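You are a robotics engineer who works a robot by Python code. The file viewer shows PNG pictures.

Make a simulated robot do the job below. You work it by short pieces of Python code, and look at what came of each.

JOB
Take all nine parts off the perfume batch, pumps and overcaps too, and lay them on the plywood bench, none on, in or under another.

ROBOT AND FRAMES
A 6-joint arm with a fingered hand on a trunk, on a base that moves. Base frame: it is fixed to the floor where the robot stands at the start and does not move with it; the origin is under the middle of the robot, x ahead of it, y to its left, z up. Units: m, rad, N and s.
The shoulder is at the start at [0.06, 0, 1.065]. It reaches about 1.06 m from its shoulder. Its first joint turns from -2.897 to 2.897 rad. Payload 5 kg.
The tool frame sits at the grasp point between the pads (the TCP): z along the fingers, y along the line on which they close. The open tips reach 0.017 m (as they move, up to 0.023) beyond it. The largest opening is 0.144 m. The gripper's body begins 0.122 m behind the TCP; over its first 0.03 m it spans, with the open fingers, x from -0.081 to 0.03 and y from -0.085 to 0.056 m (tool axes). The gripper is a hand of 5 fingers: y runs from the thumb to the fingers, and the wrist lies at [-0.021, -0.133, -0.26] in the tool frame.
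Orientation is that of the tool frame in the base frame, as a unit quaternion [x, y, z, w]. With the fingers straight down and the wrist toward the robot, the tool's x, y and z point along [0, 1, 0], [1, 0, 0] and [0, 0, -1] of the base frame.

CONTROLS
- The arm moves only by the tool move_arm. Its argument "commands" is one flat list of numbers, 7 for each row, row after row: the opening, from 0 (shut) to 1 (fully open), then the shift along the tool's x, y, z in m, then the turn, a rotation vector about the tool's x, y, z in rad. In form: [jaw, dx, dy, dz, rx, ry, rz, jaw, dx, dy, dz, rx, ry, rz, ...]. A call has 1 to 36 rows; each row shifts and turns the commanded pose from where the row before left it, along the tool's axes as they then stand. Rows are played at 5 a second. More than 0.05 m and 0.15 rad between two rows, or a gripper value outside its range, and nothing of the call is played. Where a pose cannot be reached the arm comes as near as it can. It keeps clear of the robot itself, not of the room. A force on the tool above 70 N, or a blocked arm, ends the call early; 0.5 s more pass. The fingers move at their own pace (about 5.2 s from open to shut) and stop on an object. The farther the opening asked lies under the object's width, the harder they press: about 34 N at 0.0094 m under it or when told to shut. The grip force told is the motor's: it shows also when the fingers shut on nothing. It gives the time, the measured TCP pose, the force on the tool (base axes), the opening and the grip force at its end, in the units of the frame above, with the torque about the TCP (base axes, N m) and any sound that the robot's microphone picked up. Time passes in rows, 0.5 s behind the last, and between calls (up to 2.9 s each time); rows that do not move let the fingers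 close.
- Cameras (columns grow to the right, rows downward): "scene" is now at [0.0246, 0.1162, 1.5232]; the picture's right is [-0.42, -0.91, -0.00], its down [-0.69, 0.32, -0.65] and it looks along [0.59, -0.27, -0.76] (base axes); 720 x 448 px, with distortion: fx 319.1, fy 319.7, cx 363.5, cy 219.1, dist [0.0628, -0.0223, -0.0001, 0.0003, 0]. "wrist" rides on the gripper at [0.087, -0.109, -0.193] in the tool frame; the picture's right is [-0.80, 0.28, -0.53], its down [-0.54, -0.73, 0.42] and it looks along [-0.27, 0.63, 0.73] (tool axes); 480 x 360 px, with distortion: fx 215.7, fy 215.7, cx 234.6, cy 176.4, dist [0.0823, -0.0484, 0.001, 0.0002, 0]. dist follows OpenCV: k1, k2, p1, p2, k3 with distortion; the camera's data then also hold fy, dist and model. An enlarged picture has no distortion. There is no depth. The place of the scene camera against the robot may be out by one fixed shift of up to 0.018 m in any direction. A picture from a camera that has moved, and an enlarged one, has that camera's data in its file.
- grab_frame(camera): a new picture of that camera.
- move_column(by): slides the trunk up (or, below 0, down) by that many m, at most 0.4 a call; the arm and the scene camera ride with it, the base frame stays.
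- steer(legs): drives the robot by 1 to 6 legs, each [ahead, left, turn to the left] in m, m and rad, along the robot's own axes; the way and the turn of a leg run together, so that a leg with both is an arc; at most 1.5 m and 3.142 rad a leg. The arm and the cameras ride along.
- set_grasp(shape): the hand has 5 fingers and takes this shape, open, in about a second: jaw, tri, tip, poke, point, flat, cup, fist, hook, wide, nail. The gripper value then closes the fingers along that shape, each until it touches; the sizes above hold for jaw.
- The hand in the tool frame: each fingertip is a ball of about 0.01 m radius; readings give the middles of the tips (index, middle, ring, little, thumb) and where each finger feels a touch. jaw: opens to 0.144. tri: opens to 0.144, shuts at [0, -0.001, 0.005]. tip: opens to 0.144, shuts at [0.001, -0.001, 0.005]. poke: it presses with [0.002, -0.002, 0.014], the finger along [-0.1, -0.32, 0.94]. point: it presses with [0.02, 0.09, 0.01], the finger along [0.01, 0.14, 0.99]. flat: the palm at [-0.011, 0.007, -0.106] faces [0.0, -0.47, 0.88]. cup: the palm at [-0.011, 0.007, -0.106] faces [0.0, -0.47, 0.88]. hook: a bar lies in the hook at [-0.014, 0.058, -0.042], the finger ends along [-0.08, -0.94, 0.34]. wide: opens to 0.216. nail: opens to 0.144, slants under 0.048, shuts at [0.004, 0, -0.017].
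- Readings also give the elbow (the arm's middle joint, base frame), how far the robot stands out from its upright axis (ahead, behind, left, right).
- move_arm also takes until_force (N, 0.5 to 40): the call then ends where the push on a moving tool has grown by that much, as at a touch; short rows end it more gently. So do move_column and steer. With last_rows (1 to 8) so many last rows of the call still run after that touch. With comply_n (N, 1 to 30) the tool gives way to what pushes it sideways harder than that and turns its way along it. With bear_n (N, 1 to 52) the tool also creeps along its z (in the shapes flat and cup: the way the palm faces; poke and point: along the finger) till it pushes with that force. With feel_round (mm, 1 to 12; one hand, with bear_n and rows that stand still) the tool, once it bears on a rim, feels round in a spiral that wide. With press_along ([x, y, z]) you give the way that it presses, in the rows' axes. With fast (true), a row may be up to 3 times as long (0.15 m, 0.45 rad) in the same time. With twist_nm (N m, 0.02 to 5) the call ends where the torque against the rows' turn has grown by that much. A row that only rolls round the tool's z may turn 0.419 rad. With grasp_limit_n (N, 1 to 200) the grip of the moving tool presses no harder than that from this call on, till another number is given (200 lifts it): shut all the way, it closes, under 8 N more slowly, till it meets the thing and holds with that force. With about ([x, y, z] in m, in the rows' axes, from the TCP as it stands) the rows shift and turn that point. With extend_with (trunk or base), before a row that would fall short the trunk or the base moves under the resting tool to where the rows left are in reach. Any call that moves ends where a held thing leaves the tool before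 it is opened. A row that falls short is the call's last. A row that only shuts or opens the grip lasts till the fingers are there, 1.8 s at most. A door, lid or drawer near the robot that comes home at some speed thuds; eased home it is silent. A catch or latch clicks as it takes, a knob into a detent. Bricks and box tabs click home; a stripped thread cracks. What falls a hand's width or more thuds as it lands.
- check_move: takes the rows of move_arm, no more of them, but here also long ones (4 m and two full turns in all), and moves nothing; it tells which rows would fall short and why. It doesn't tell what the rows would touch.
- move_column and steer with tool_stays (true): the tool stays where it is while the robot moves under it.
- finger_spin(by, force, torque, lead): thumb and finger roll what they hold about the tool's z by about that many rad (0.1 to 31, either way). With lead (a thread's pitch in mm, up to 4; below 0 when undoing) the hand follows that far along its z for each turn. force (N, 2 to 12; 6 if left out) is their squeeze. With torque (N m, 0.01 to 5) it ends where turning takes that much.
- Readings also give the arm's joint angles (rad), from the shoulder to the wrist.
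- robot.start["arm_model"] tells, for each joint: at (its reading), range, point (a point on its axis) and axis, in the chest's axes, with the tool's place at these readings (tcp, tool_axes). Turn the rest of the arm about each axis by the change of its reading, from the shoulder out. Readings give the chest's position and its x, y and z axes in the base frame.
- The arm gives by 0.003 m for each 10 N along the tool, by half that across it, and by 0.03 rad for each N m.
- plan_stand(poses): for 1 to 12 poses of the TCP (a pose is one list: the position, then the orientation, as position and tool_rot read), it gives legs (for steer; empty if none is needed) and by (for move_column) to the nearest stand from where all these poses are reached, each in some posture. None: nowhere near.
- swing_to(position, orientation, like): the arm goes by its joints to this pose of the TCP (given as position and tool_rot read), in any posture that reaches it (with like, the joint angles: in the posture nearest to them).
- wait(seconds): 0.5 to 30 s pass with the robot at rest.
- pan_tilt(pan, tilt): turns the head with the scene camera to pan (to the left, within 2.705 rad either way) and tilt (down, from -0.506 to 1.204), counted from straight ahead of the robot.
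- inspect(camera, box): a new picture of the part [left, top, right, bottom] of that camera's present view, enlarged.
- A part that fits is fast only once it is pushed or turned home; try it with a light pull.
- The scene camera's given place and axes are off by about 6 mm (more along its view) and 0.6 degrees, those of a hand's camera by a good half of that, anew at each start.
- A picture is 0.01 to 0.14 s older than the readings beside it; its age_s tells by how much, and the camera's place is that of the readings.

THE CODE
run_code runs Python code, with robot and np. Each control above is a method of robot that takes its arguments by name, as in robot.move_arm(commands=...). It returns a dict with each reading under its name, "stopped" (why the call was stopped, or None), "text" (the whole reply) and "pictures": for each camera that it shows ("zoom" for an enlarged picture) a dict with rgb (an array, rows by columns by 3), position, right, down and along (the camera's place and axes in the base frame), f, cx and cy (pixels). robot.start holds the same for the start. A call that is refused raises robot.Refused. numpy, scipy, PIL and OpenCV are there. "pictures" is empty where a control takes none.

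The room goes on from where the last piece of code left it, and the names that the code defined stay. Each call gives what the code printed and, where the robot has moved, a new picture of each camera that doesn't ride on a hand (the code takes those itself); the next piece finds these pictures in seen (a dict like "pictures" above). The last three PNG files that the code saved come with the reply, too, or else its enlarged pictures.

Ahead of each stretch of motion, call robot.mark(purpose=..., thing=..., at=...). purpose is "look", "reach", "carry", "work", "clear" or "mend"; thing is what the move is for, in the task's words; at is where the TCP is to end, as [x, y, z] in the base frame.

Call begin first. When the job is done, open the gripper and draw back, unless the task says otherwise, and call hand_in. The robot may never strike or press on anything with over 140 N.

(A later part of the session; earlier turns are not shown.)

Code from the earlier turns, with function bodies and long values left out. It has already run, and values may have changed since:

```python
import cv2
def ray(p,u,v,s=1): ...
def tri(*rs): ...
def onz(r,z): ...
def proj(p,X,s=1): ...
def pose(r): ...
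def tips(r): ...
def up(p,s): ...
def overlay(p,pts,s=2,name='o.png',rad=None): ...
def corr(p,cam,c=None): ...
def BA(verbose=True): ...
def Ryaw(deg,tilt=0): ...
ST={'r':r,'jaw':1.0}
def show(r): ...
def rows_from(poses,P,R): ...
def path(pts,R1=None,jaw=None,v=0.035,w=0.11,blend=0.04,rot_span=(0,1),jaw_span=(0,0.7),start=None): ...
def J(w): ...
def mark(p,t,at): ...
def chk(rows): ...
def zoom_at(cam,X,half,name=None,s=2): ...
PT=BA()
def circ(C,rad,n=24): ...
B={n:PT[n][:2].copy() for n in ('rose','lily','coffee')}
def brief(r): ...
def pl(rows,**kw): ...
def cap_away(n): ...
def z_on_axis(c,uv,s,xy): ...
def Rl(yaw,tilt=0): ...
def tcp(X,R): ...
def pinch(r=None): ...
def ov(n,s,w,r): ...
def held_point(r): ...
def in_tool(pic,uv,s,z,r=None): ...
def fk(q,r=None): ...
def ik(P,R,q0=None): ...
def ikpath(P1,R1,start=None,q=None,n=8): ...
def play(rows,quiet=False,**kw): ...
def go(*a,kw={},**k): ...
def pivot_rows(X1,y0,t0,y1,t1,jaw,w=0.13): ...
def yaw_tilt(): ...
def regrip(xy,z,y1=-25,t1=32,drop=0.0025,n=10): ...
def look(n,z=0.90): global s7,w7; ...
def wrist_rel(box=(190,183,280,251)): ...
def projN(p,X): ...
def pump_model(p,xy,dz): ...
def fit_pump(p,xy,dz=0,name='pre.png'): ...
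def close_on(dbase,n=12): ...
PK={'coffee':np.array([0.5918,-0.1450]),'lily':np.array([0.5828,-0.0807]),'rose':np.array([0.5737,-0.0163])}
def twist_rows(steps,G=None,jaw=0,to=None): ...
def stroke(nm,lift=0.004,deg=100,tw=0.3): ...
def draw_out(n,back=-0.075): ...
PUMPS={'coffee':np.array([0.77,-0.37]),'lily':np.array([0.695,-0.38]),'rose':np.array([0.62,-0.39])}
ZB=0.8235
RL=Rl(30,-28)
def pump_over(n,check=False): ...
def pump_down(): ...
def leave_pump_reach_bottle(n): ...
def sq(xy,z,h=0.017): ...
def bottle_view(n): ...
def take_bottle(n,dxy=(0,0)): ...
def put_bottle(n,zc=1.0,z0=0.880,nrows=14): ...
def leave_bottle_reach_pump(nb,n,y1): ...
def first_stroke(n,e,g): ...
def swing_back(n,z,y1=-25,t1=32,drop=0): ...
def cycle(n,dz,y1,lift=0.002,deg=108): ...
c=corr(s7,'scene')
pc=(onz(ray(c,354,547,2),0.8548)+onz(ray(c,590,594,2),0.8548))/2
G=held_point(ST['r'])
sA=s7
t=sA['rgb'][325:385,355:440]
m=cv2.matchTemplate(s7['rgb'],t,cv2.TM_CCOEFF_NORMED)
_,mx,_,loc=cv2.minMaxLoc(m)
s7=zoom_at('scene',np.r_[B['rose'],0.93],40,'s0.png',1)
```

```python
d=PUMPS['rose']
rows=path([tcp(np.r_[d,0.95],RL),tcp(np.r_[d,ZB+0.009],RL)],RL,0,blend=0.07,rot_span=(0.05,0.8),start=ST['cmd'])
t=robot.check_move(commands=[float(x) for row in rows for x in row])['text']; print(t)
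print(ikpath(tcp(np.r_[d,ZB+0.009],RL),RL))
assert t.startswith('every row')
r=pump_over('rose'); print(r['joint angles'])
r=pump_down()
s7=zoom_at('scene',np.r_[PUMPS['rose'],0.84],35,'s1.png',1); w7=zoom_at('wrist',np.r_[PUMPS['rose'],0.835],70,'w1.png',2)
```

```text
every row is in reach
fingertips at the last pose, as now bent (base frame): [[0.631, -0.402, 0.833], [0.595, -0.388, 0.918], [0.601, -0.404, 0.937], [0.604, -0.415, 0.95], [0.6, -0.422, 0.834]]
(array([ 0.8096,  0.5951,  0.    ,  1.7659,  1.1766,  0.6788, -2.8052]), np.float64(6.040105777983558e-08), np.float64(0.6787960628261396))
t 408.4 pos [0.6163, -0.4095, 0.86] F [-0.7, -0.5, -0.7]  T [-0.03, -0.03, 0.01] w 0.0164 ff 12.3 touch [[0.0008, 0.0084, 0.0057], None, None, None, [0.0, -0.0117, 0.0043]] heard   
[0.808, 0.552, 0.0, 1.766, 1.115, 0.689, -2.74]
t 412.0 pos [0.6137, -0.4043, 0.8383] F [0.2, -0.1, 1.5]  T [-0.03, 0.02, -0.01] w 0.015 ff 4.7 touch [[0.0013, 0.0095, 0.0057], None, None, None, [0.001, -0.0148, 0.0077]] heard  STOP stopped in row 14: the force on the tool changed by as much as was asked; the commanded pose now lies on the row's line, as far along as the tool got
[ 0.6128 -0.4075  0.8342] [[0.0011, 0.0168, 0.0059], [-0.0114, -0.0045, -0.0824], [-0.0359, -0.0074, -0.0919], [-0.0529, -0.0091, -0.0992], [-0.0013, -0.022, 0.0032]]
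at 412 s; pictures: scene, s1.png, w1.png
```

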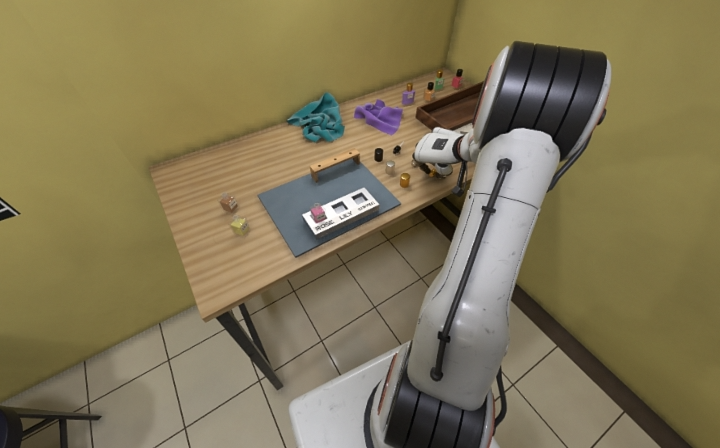

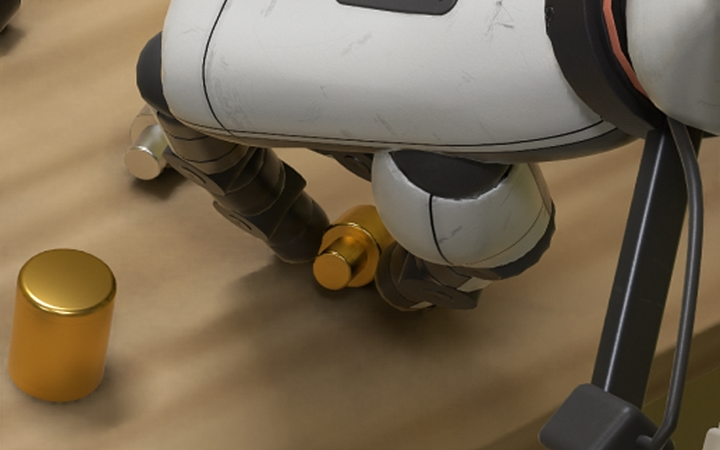

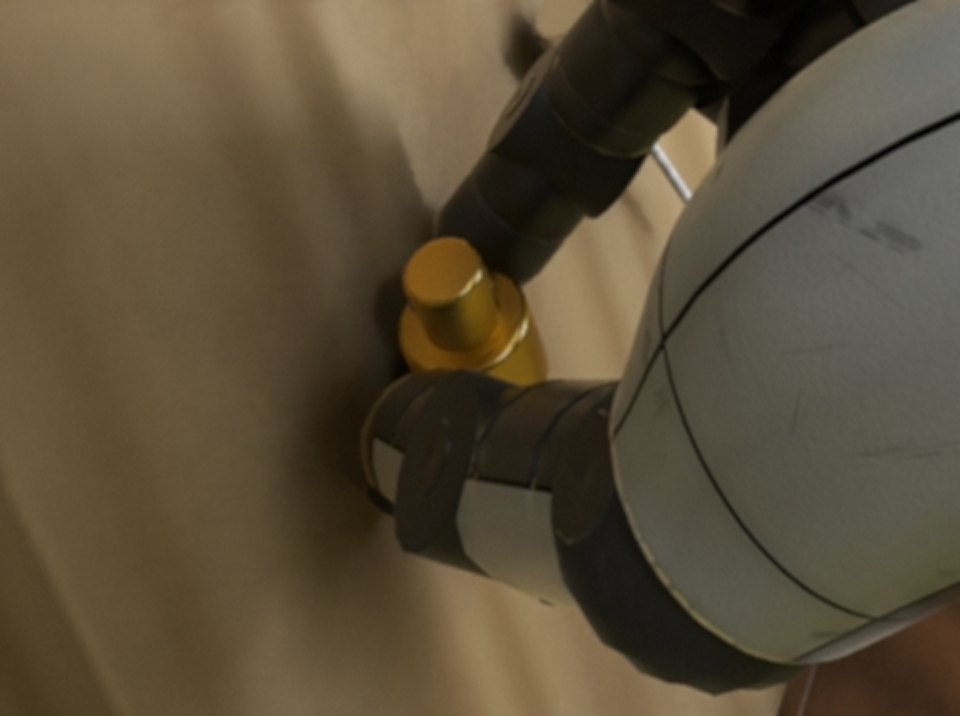

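```python
r=leave_pump_reach_bottle('rose'); print(r['joint angles'])
wb=bottle_view('rose')
```

```text
t 413.7 pos [0.6122, -0.4043, 0.8394] F [0.7, -0.4, 3.7] [0.45, 0.25, 2.15] T [-0.07, 0.17, -0.01] w 0.0439 ff 0.1 touch [None, None, None, None, [0.0057, -0.0406, 0.0168]] heard   
[[0.0008, 0.0308, 0.0059], [-0.0125, -0.0061, -0.068]]
t 418.1 pos [0.5816, -0.0168, 0.9198] F [-0.1, 0.3, -0.3]  T [-0.02, -0.02, -0.02] w 0.0543 ff 0.0 touch  heard   
[[0.0005, 0.037, 0.0048], [-0.0119, -0.0051, -0.0668]]
[0.271, 0.096, 0.0, 2.215, 0.953, 0.539, -1.433]
at 418 s; pictures: scene, w0.png, w1.png
```

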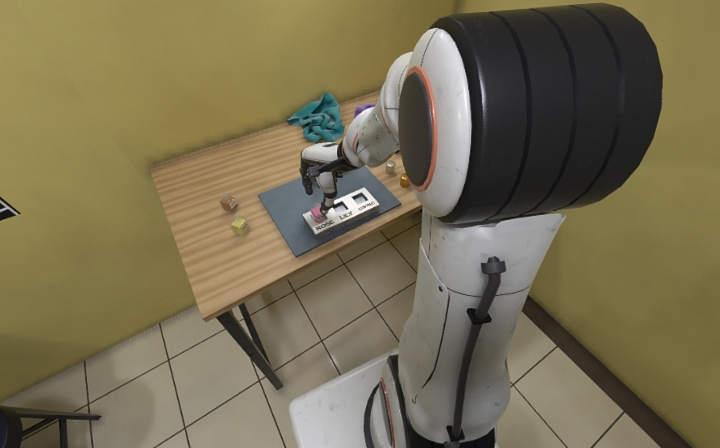

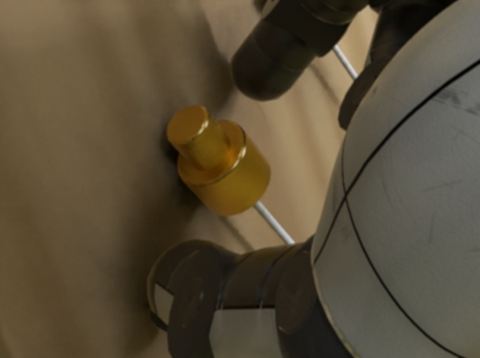

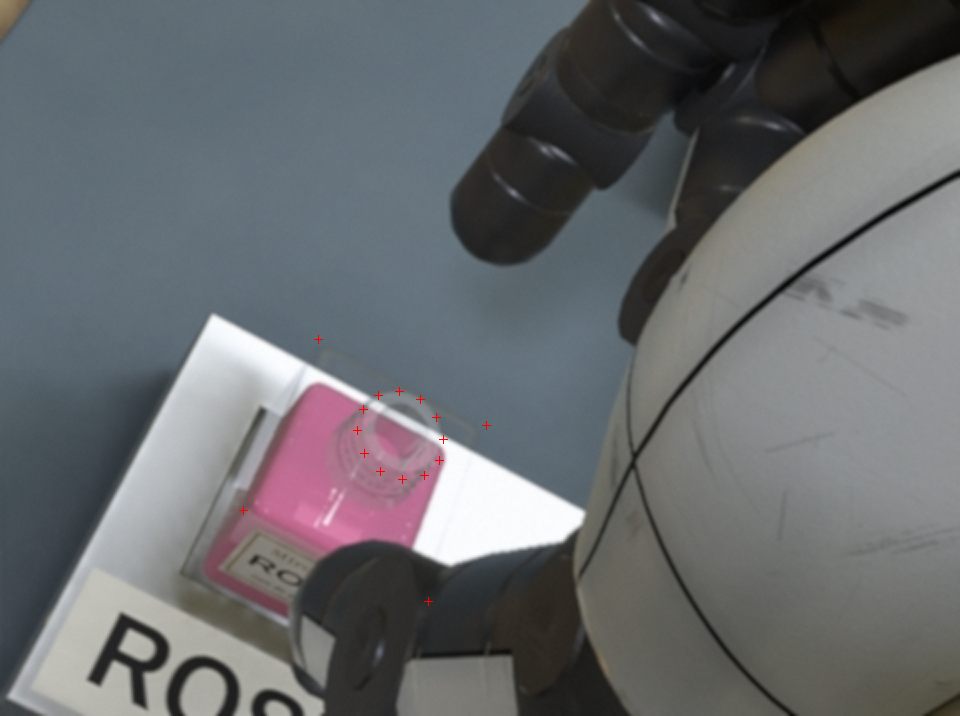

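```python
r=take_bottle('rose',(-0.001,0))
assert abs(r['ft_force'][2])<3.5 and r['gripper_width']>0.024
r=put_bottle('rose',zc=0.945,z0=0.873,nrows=10)
```

```text
t 419.7 pos [0.5813, -0.0161, 0.8814] F [-0.2, -0.6, -0.8]  T [0.0, -0.04, -0.05] w 0.0543 ff 0.0 touch  heard   
t 421.8 pos [0.5813, -0.016, 0.8812] F [-0.1, 0.9, -0.1] [-0.16, 0.01, 0.1] T [-0.02, 0.0, -0.02] w 0.0301 ff 13.9 touch [[0.0008, 0.0161, 0.005], None, None, None, [0.0001, -0.0181, 0.004]] heard   
[[0.0001, 0.0231, 0.0044], [-0.0122, -0.005, -0.0756], [-0.0346, -0.0091, -0.0871], [-0.0504, -0.0111, -0.0954], [0.0009, -0.0271, 0.0041]]
t 423.3 pos [0.5791, -0.0168, 0.9151] F [0.0, 0.4, 0.4]  T [-0.02, 0.0, 0.02] w 0.0296 ff 14.2 touch [[0.0008, 0.0156, 0.0054], None, None, None, [-0.0004, -0.0179, 0.0043]] heard   
t 426.3 pos [0.5472, 0.1698, 0.8717] F [-1.0, 0.1, 0.0]  T [-0.05, -0.01, -0.03] w 0.0296 ff 14.0 touch [[0.0013, 0.0161, 0.005], None, None, None, [-0.0003, -0.0176, 0.0034]] heard   
[-0.047, 0.248, 0.0, 2.161, 0.997, 0.707, -1.824]
t 428.3 pos [0.5477, 0.168, 0.8656] F [0.7, 0.0, 1.0]  T [0.0, 0.02, -0.02] w 0.0296 ff 13.8 touch [[0.0011, 0.0159, 0.0052], None, None, None, [0.0005, -0.0178, 0.0037]] heard  STOP stopped in row 8: the force on the tool changed by as much as was asked; the commanded pose now lies on the row's line, as far along as the tool got
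at 428 s; pictures: scene, s1.png, w1.png
```

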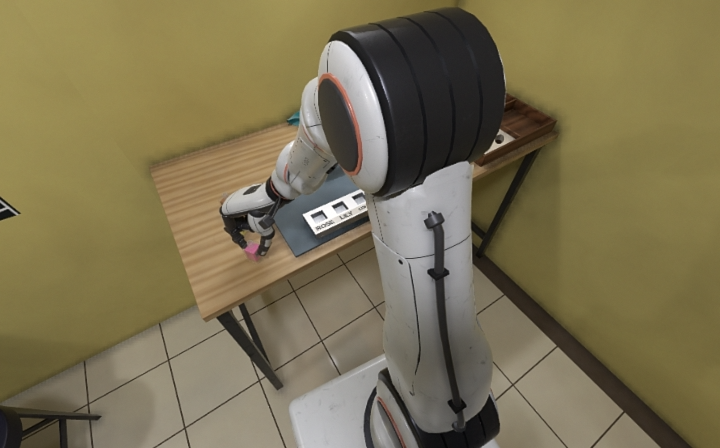

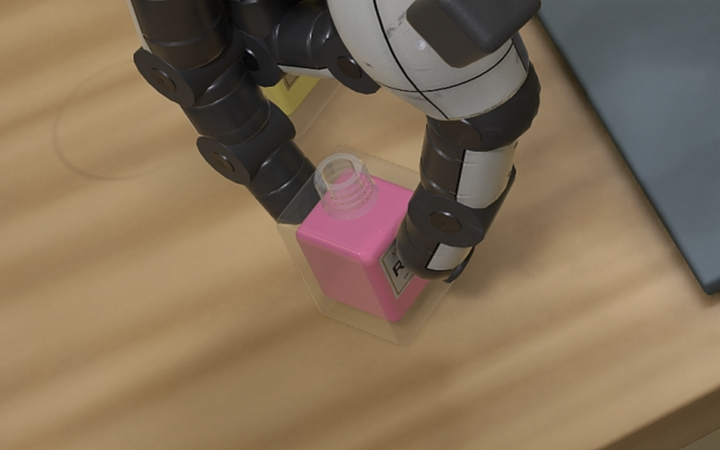

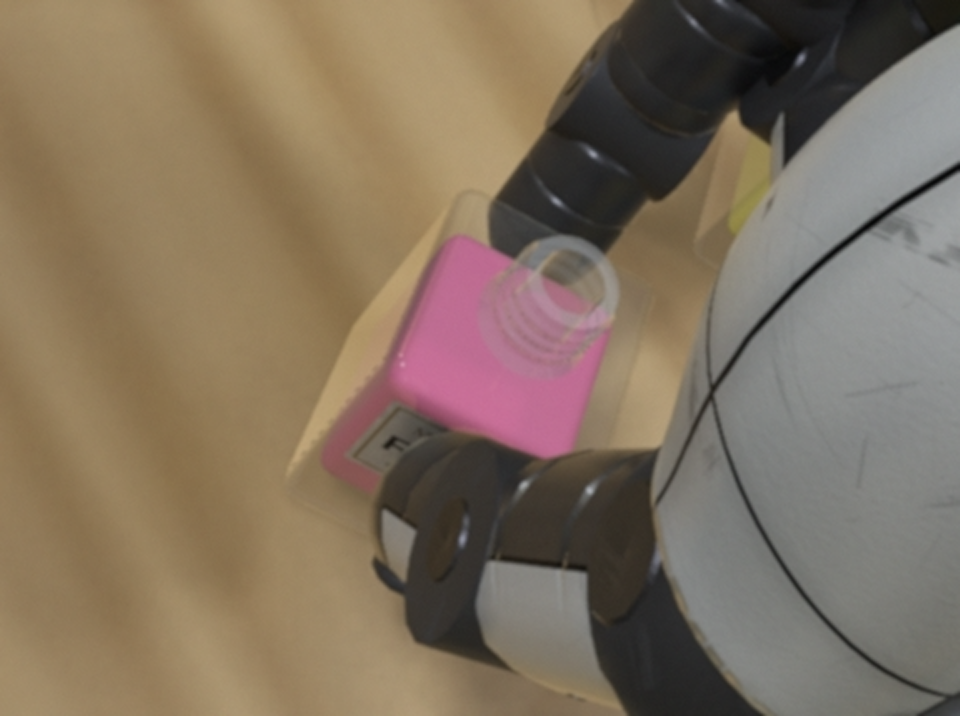

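```python
P,R=ST['cmd']; end=np.array([0.42,-0.33,1.06])
mark('clear','ROSE bottle',end)
pl([[J(0.056),0,0,0,0,0,0]])
pts=[np.r_[P[:2],1.03],end]
chk(path(pts,Ryaw(10),1.0,blend=0.08,rot_span=(0.25,1),jaw_span=(0.2,0.5),start=ST['cmd']))
r=go(pts,Ryaw(10),1.0,blend=0.08,rot_span=(0.25,1),jaw_span=(0.2,0.5))
f1=zoom_at('scene',[0.69,-0.36,0.84],50,'f1.png',2)
f2=zoom_at('scene',[0.64,0.18,0.85],70,'f2.png',1)
f3=zoom_at('scene',[0.62,-0.08,0.85],80); overlay(corr(f3,'scene'),[PT[k] for k in ('nestFL','nestFR','matFR','matBL','hole1','hole2')],2,'f3.png')
```

```text
t 430.0 pos [0.5475, 0.1681, 0.8654] F [-0.1, 0.1, 0.0] [0.23, -0.13, 0.17] T [0.01, -0.03, 0.03] w 0.0568 ff 0.1 touch  heard   
every row is in reach
fingertips at the last pose, as now bent (base frame): [[0.457, -0.324, 1.052], [0.417, -0.343, 1.126], [0.416, -0.367, 1.138], [0.418, -0.384, 1.147], [0.382, -0.337, 1.054]]
t 435.2 pos [0.4199, -0.3294, 1.058] F [0.7, 0.5, 0.4]  T [-0.02, -0.02, -0.02] w 0.1422 ff 0.1 touch  heard
at 435 s; pictures: scene, f1.png, f2.png, f3.png
```

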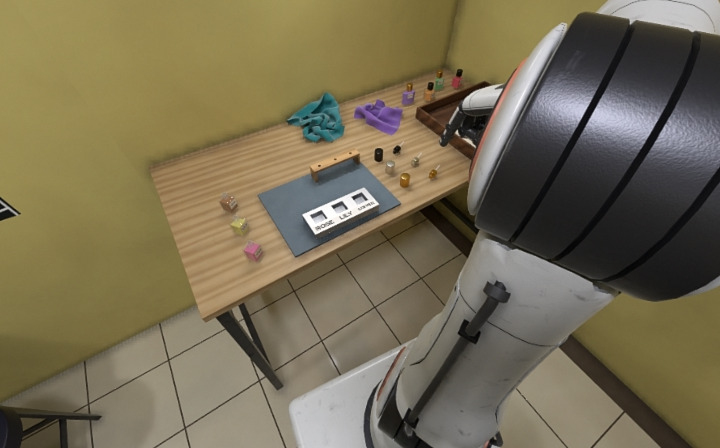

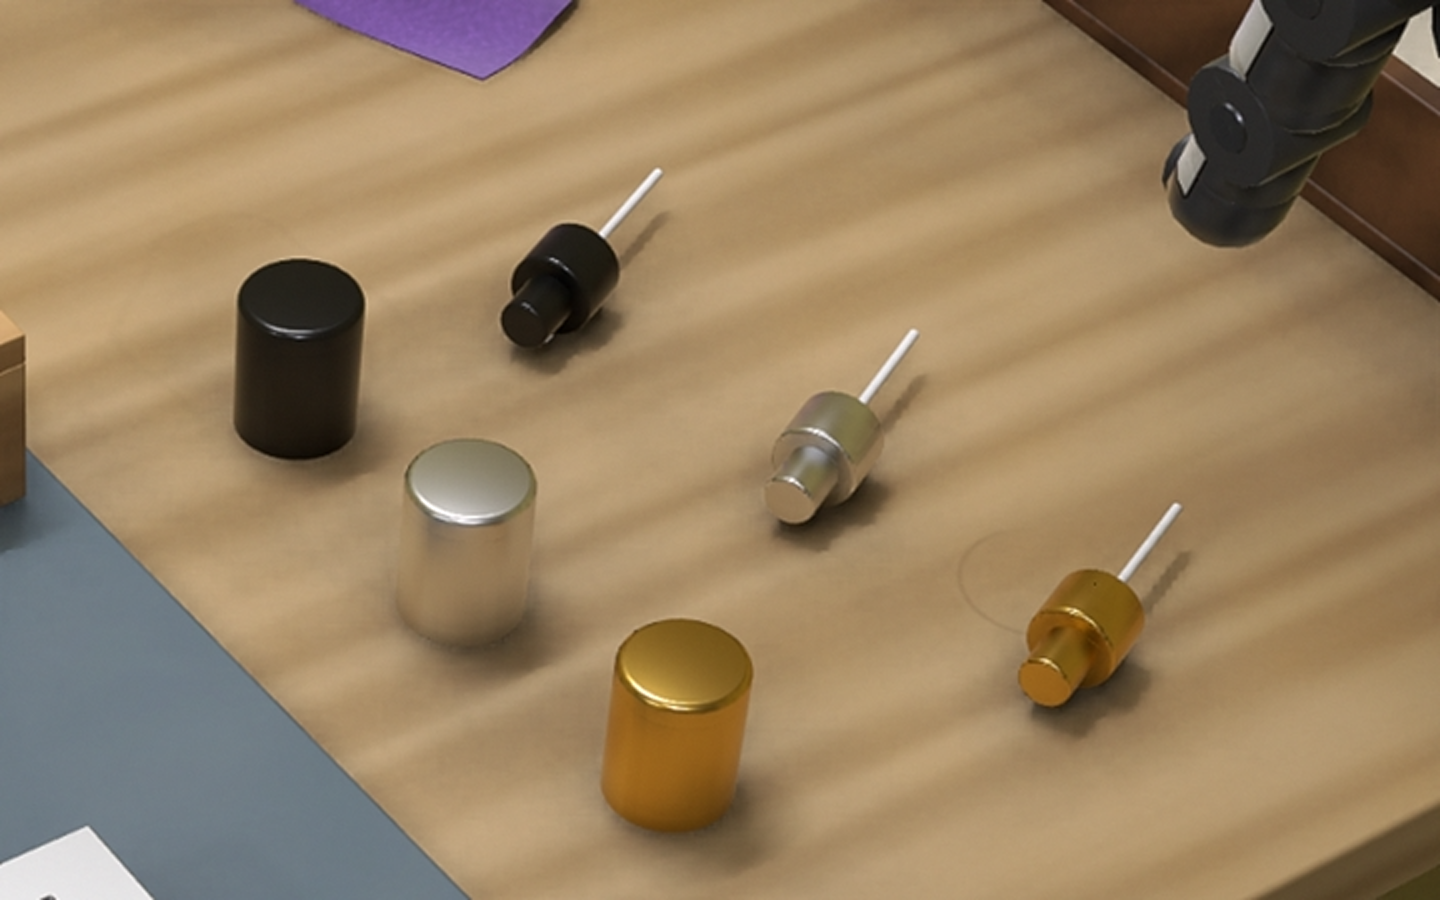

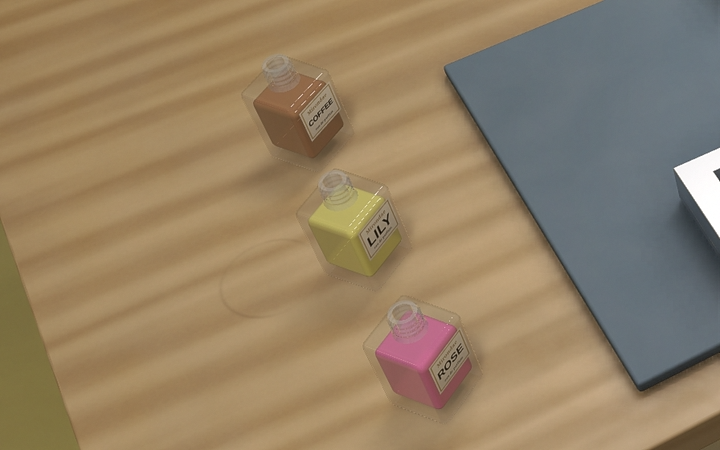

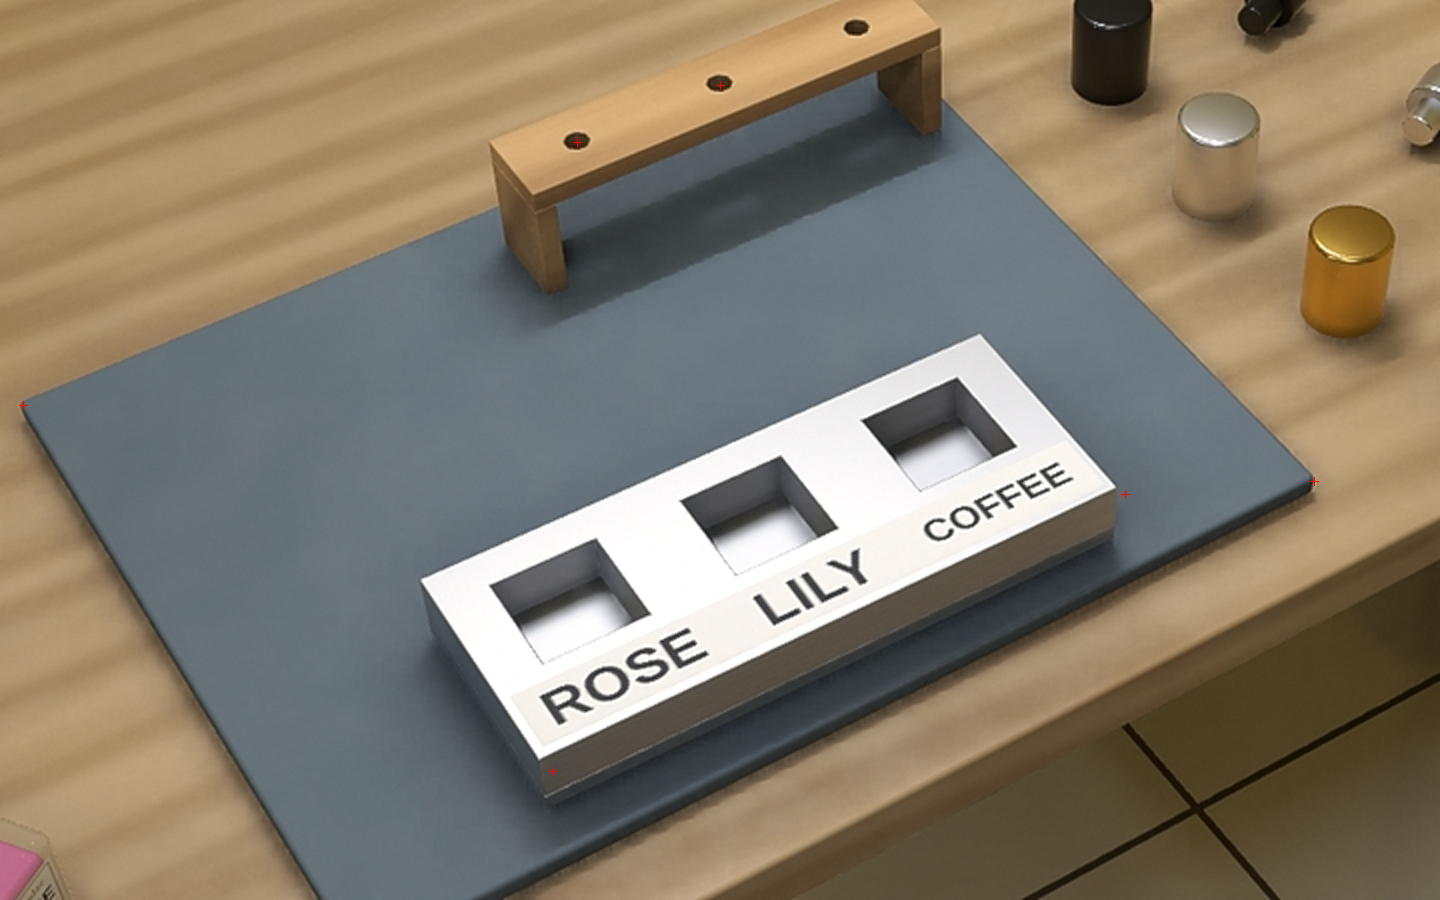

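Request:
hand_in()

```text
Handed in.
```

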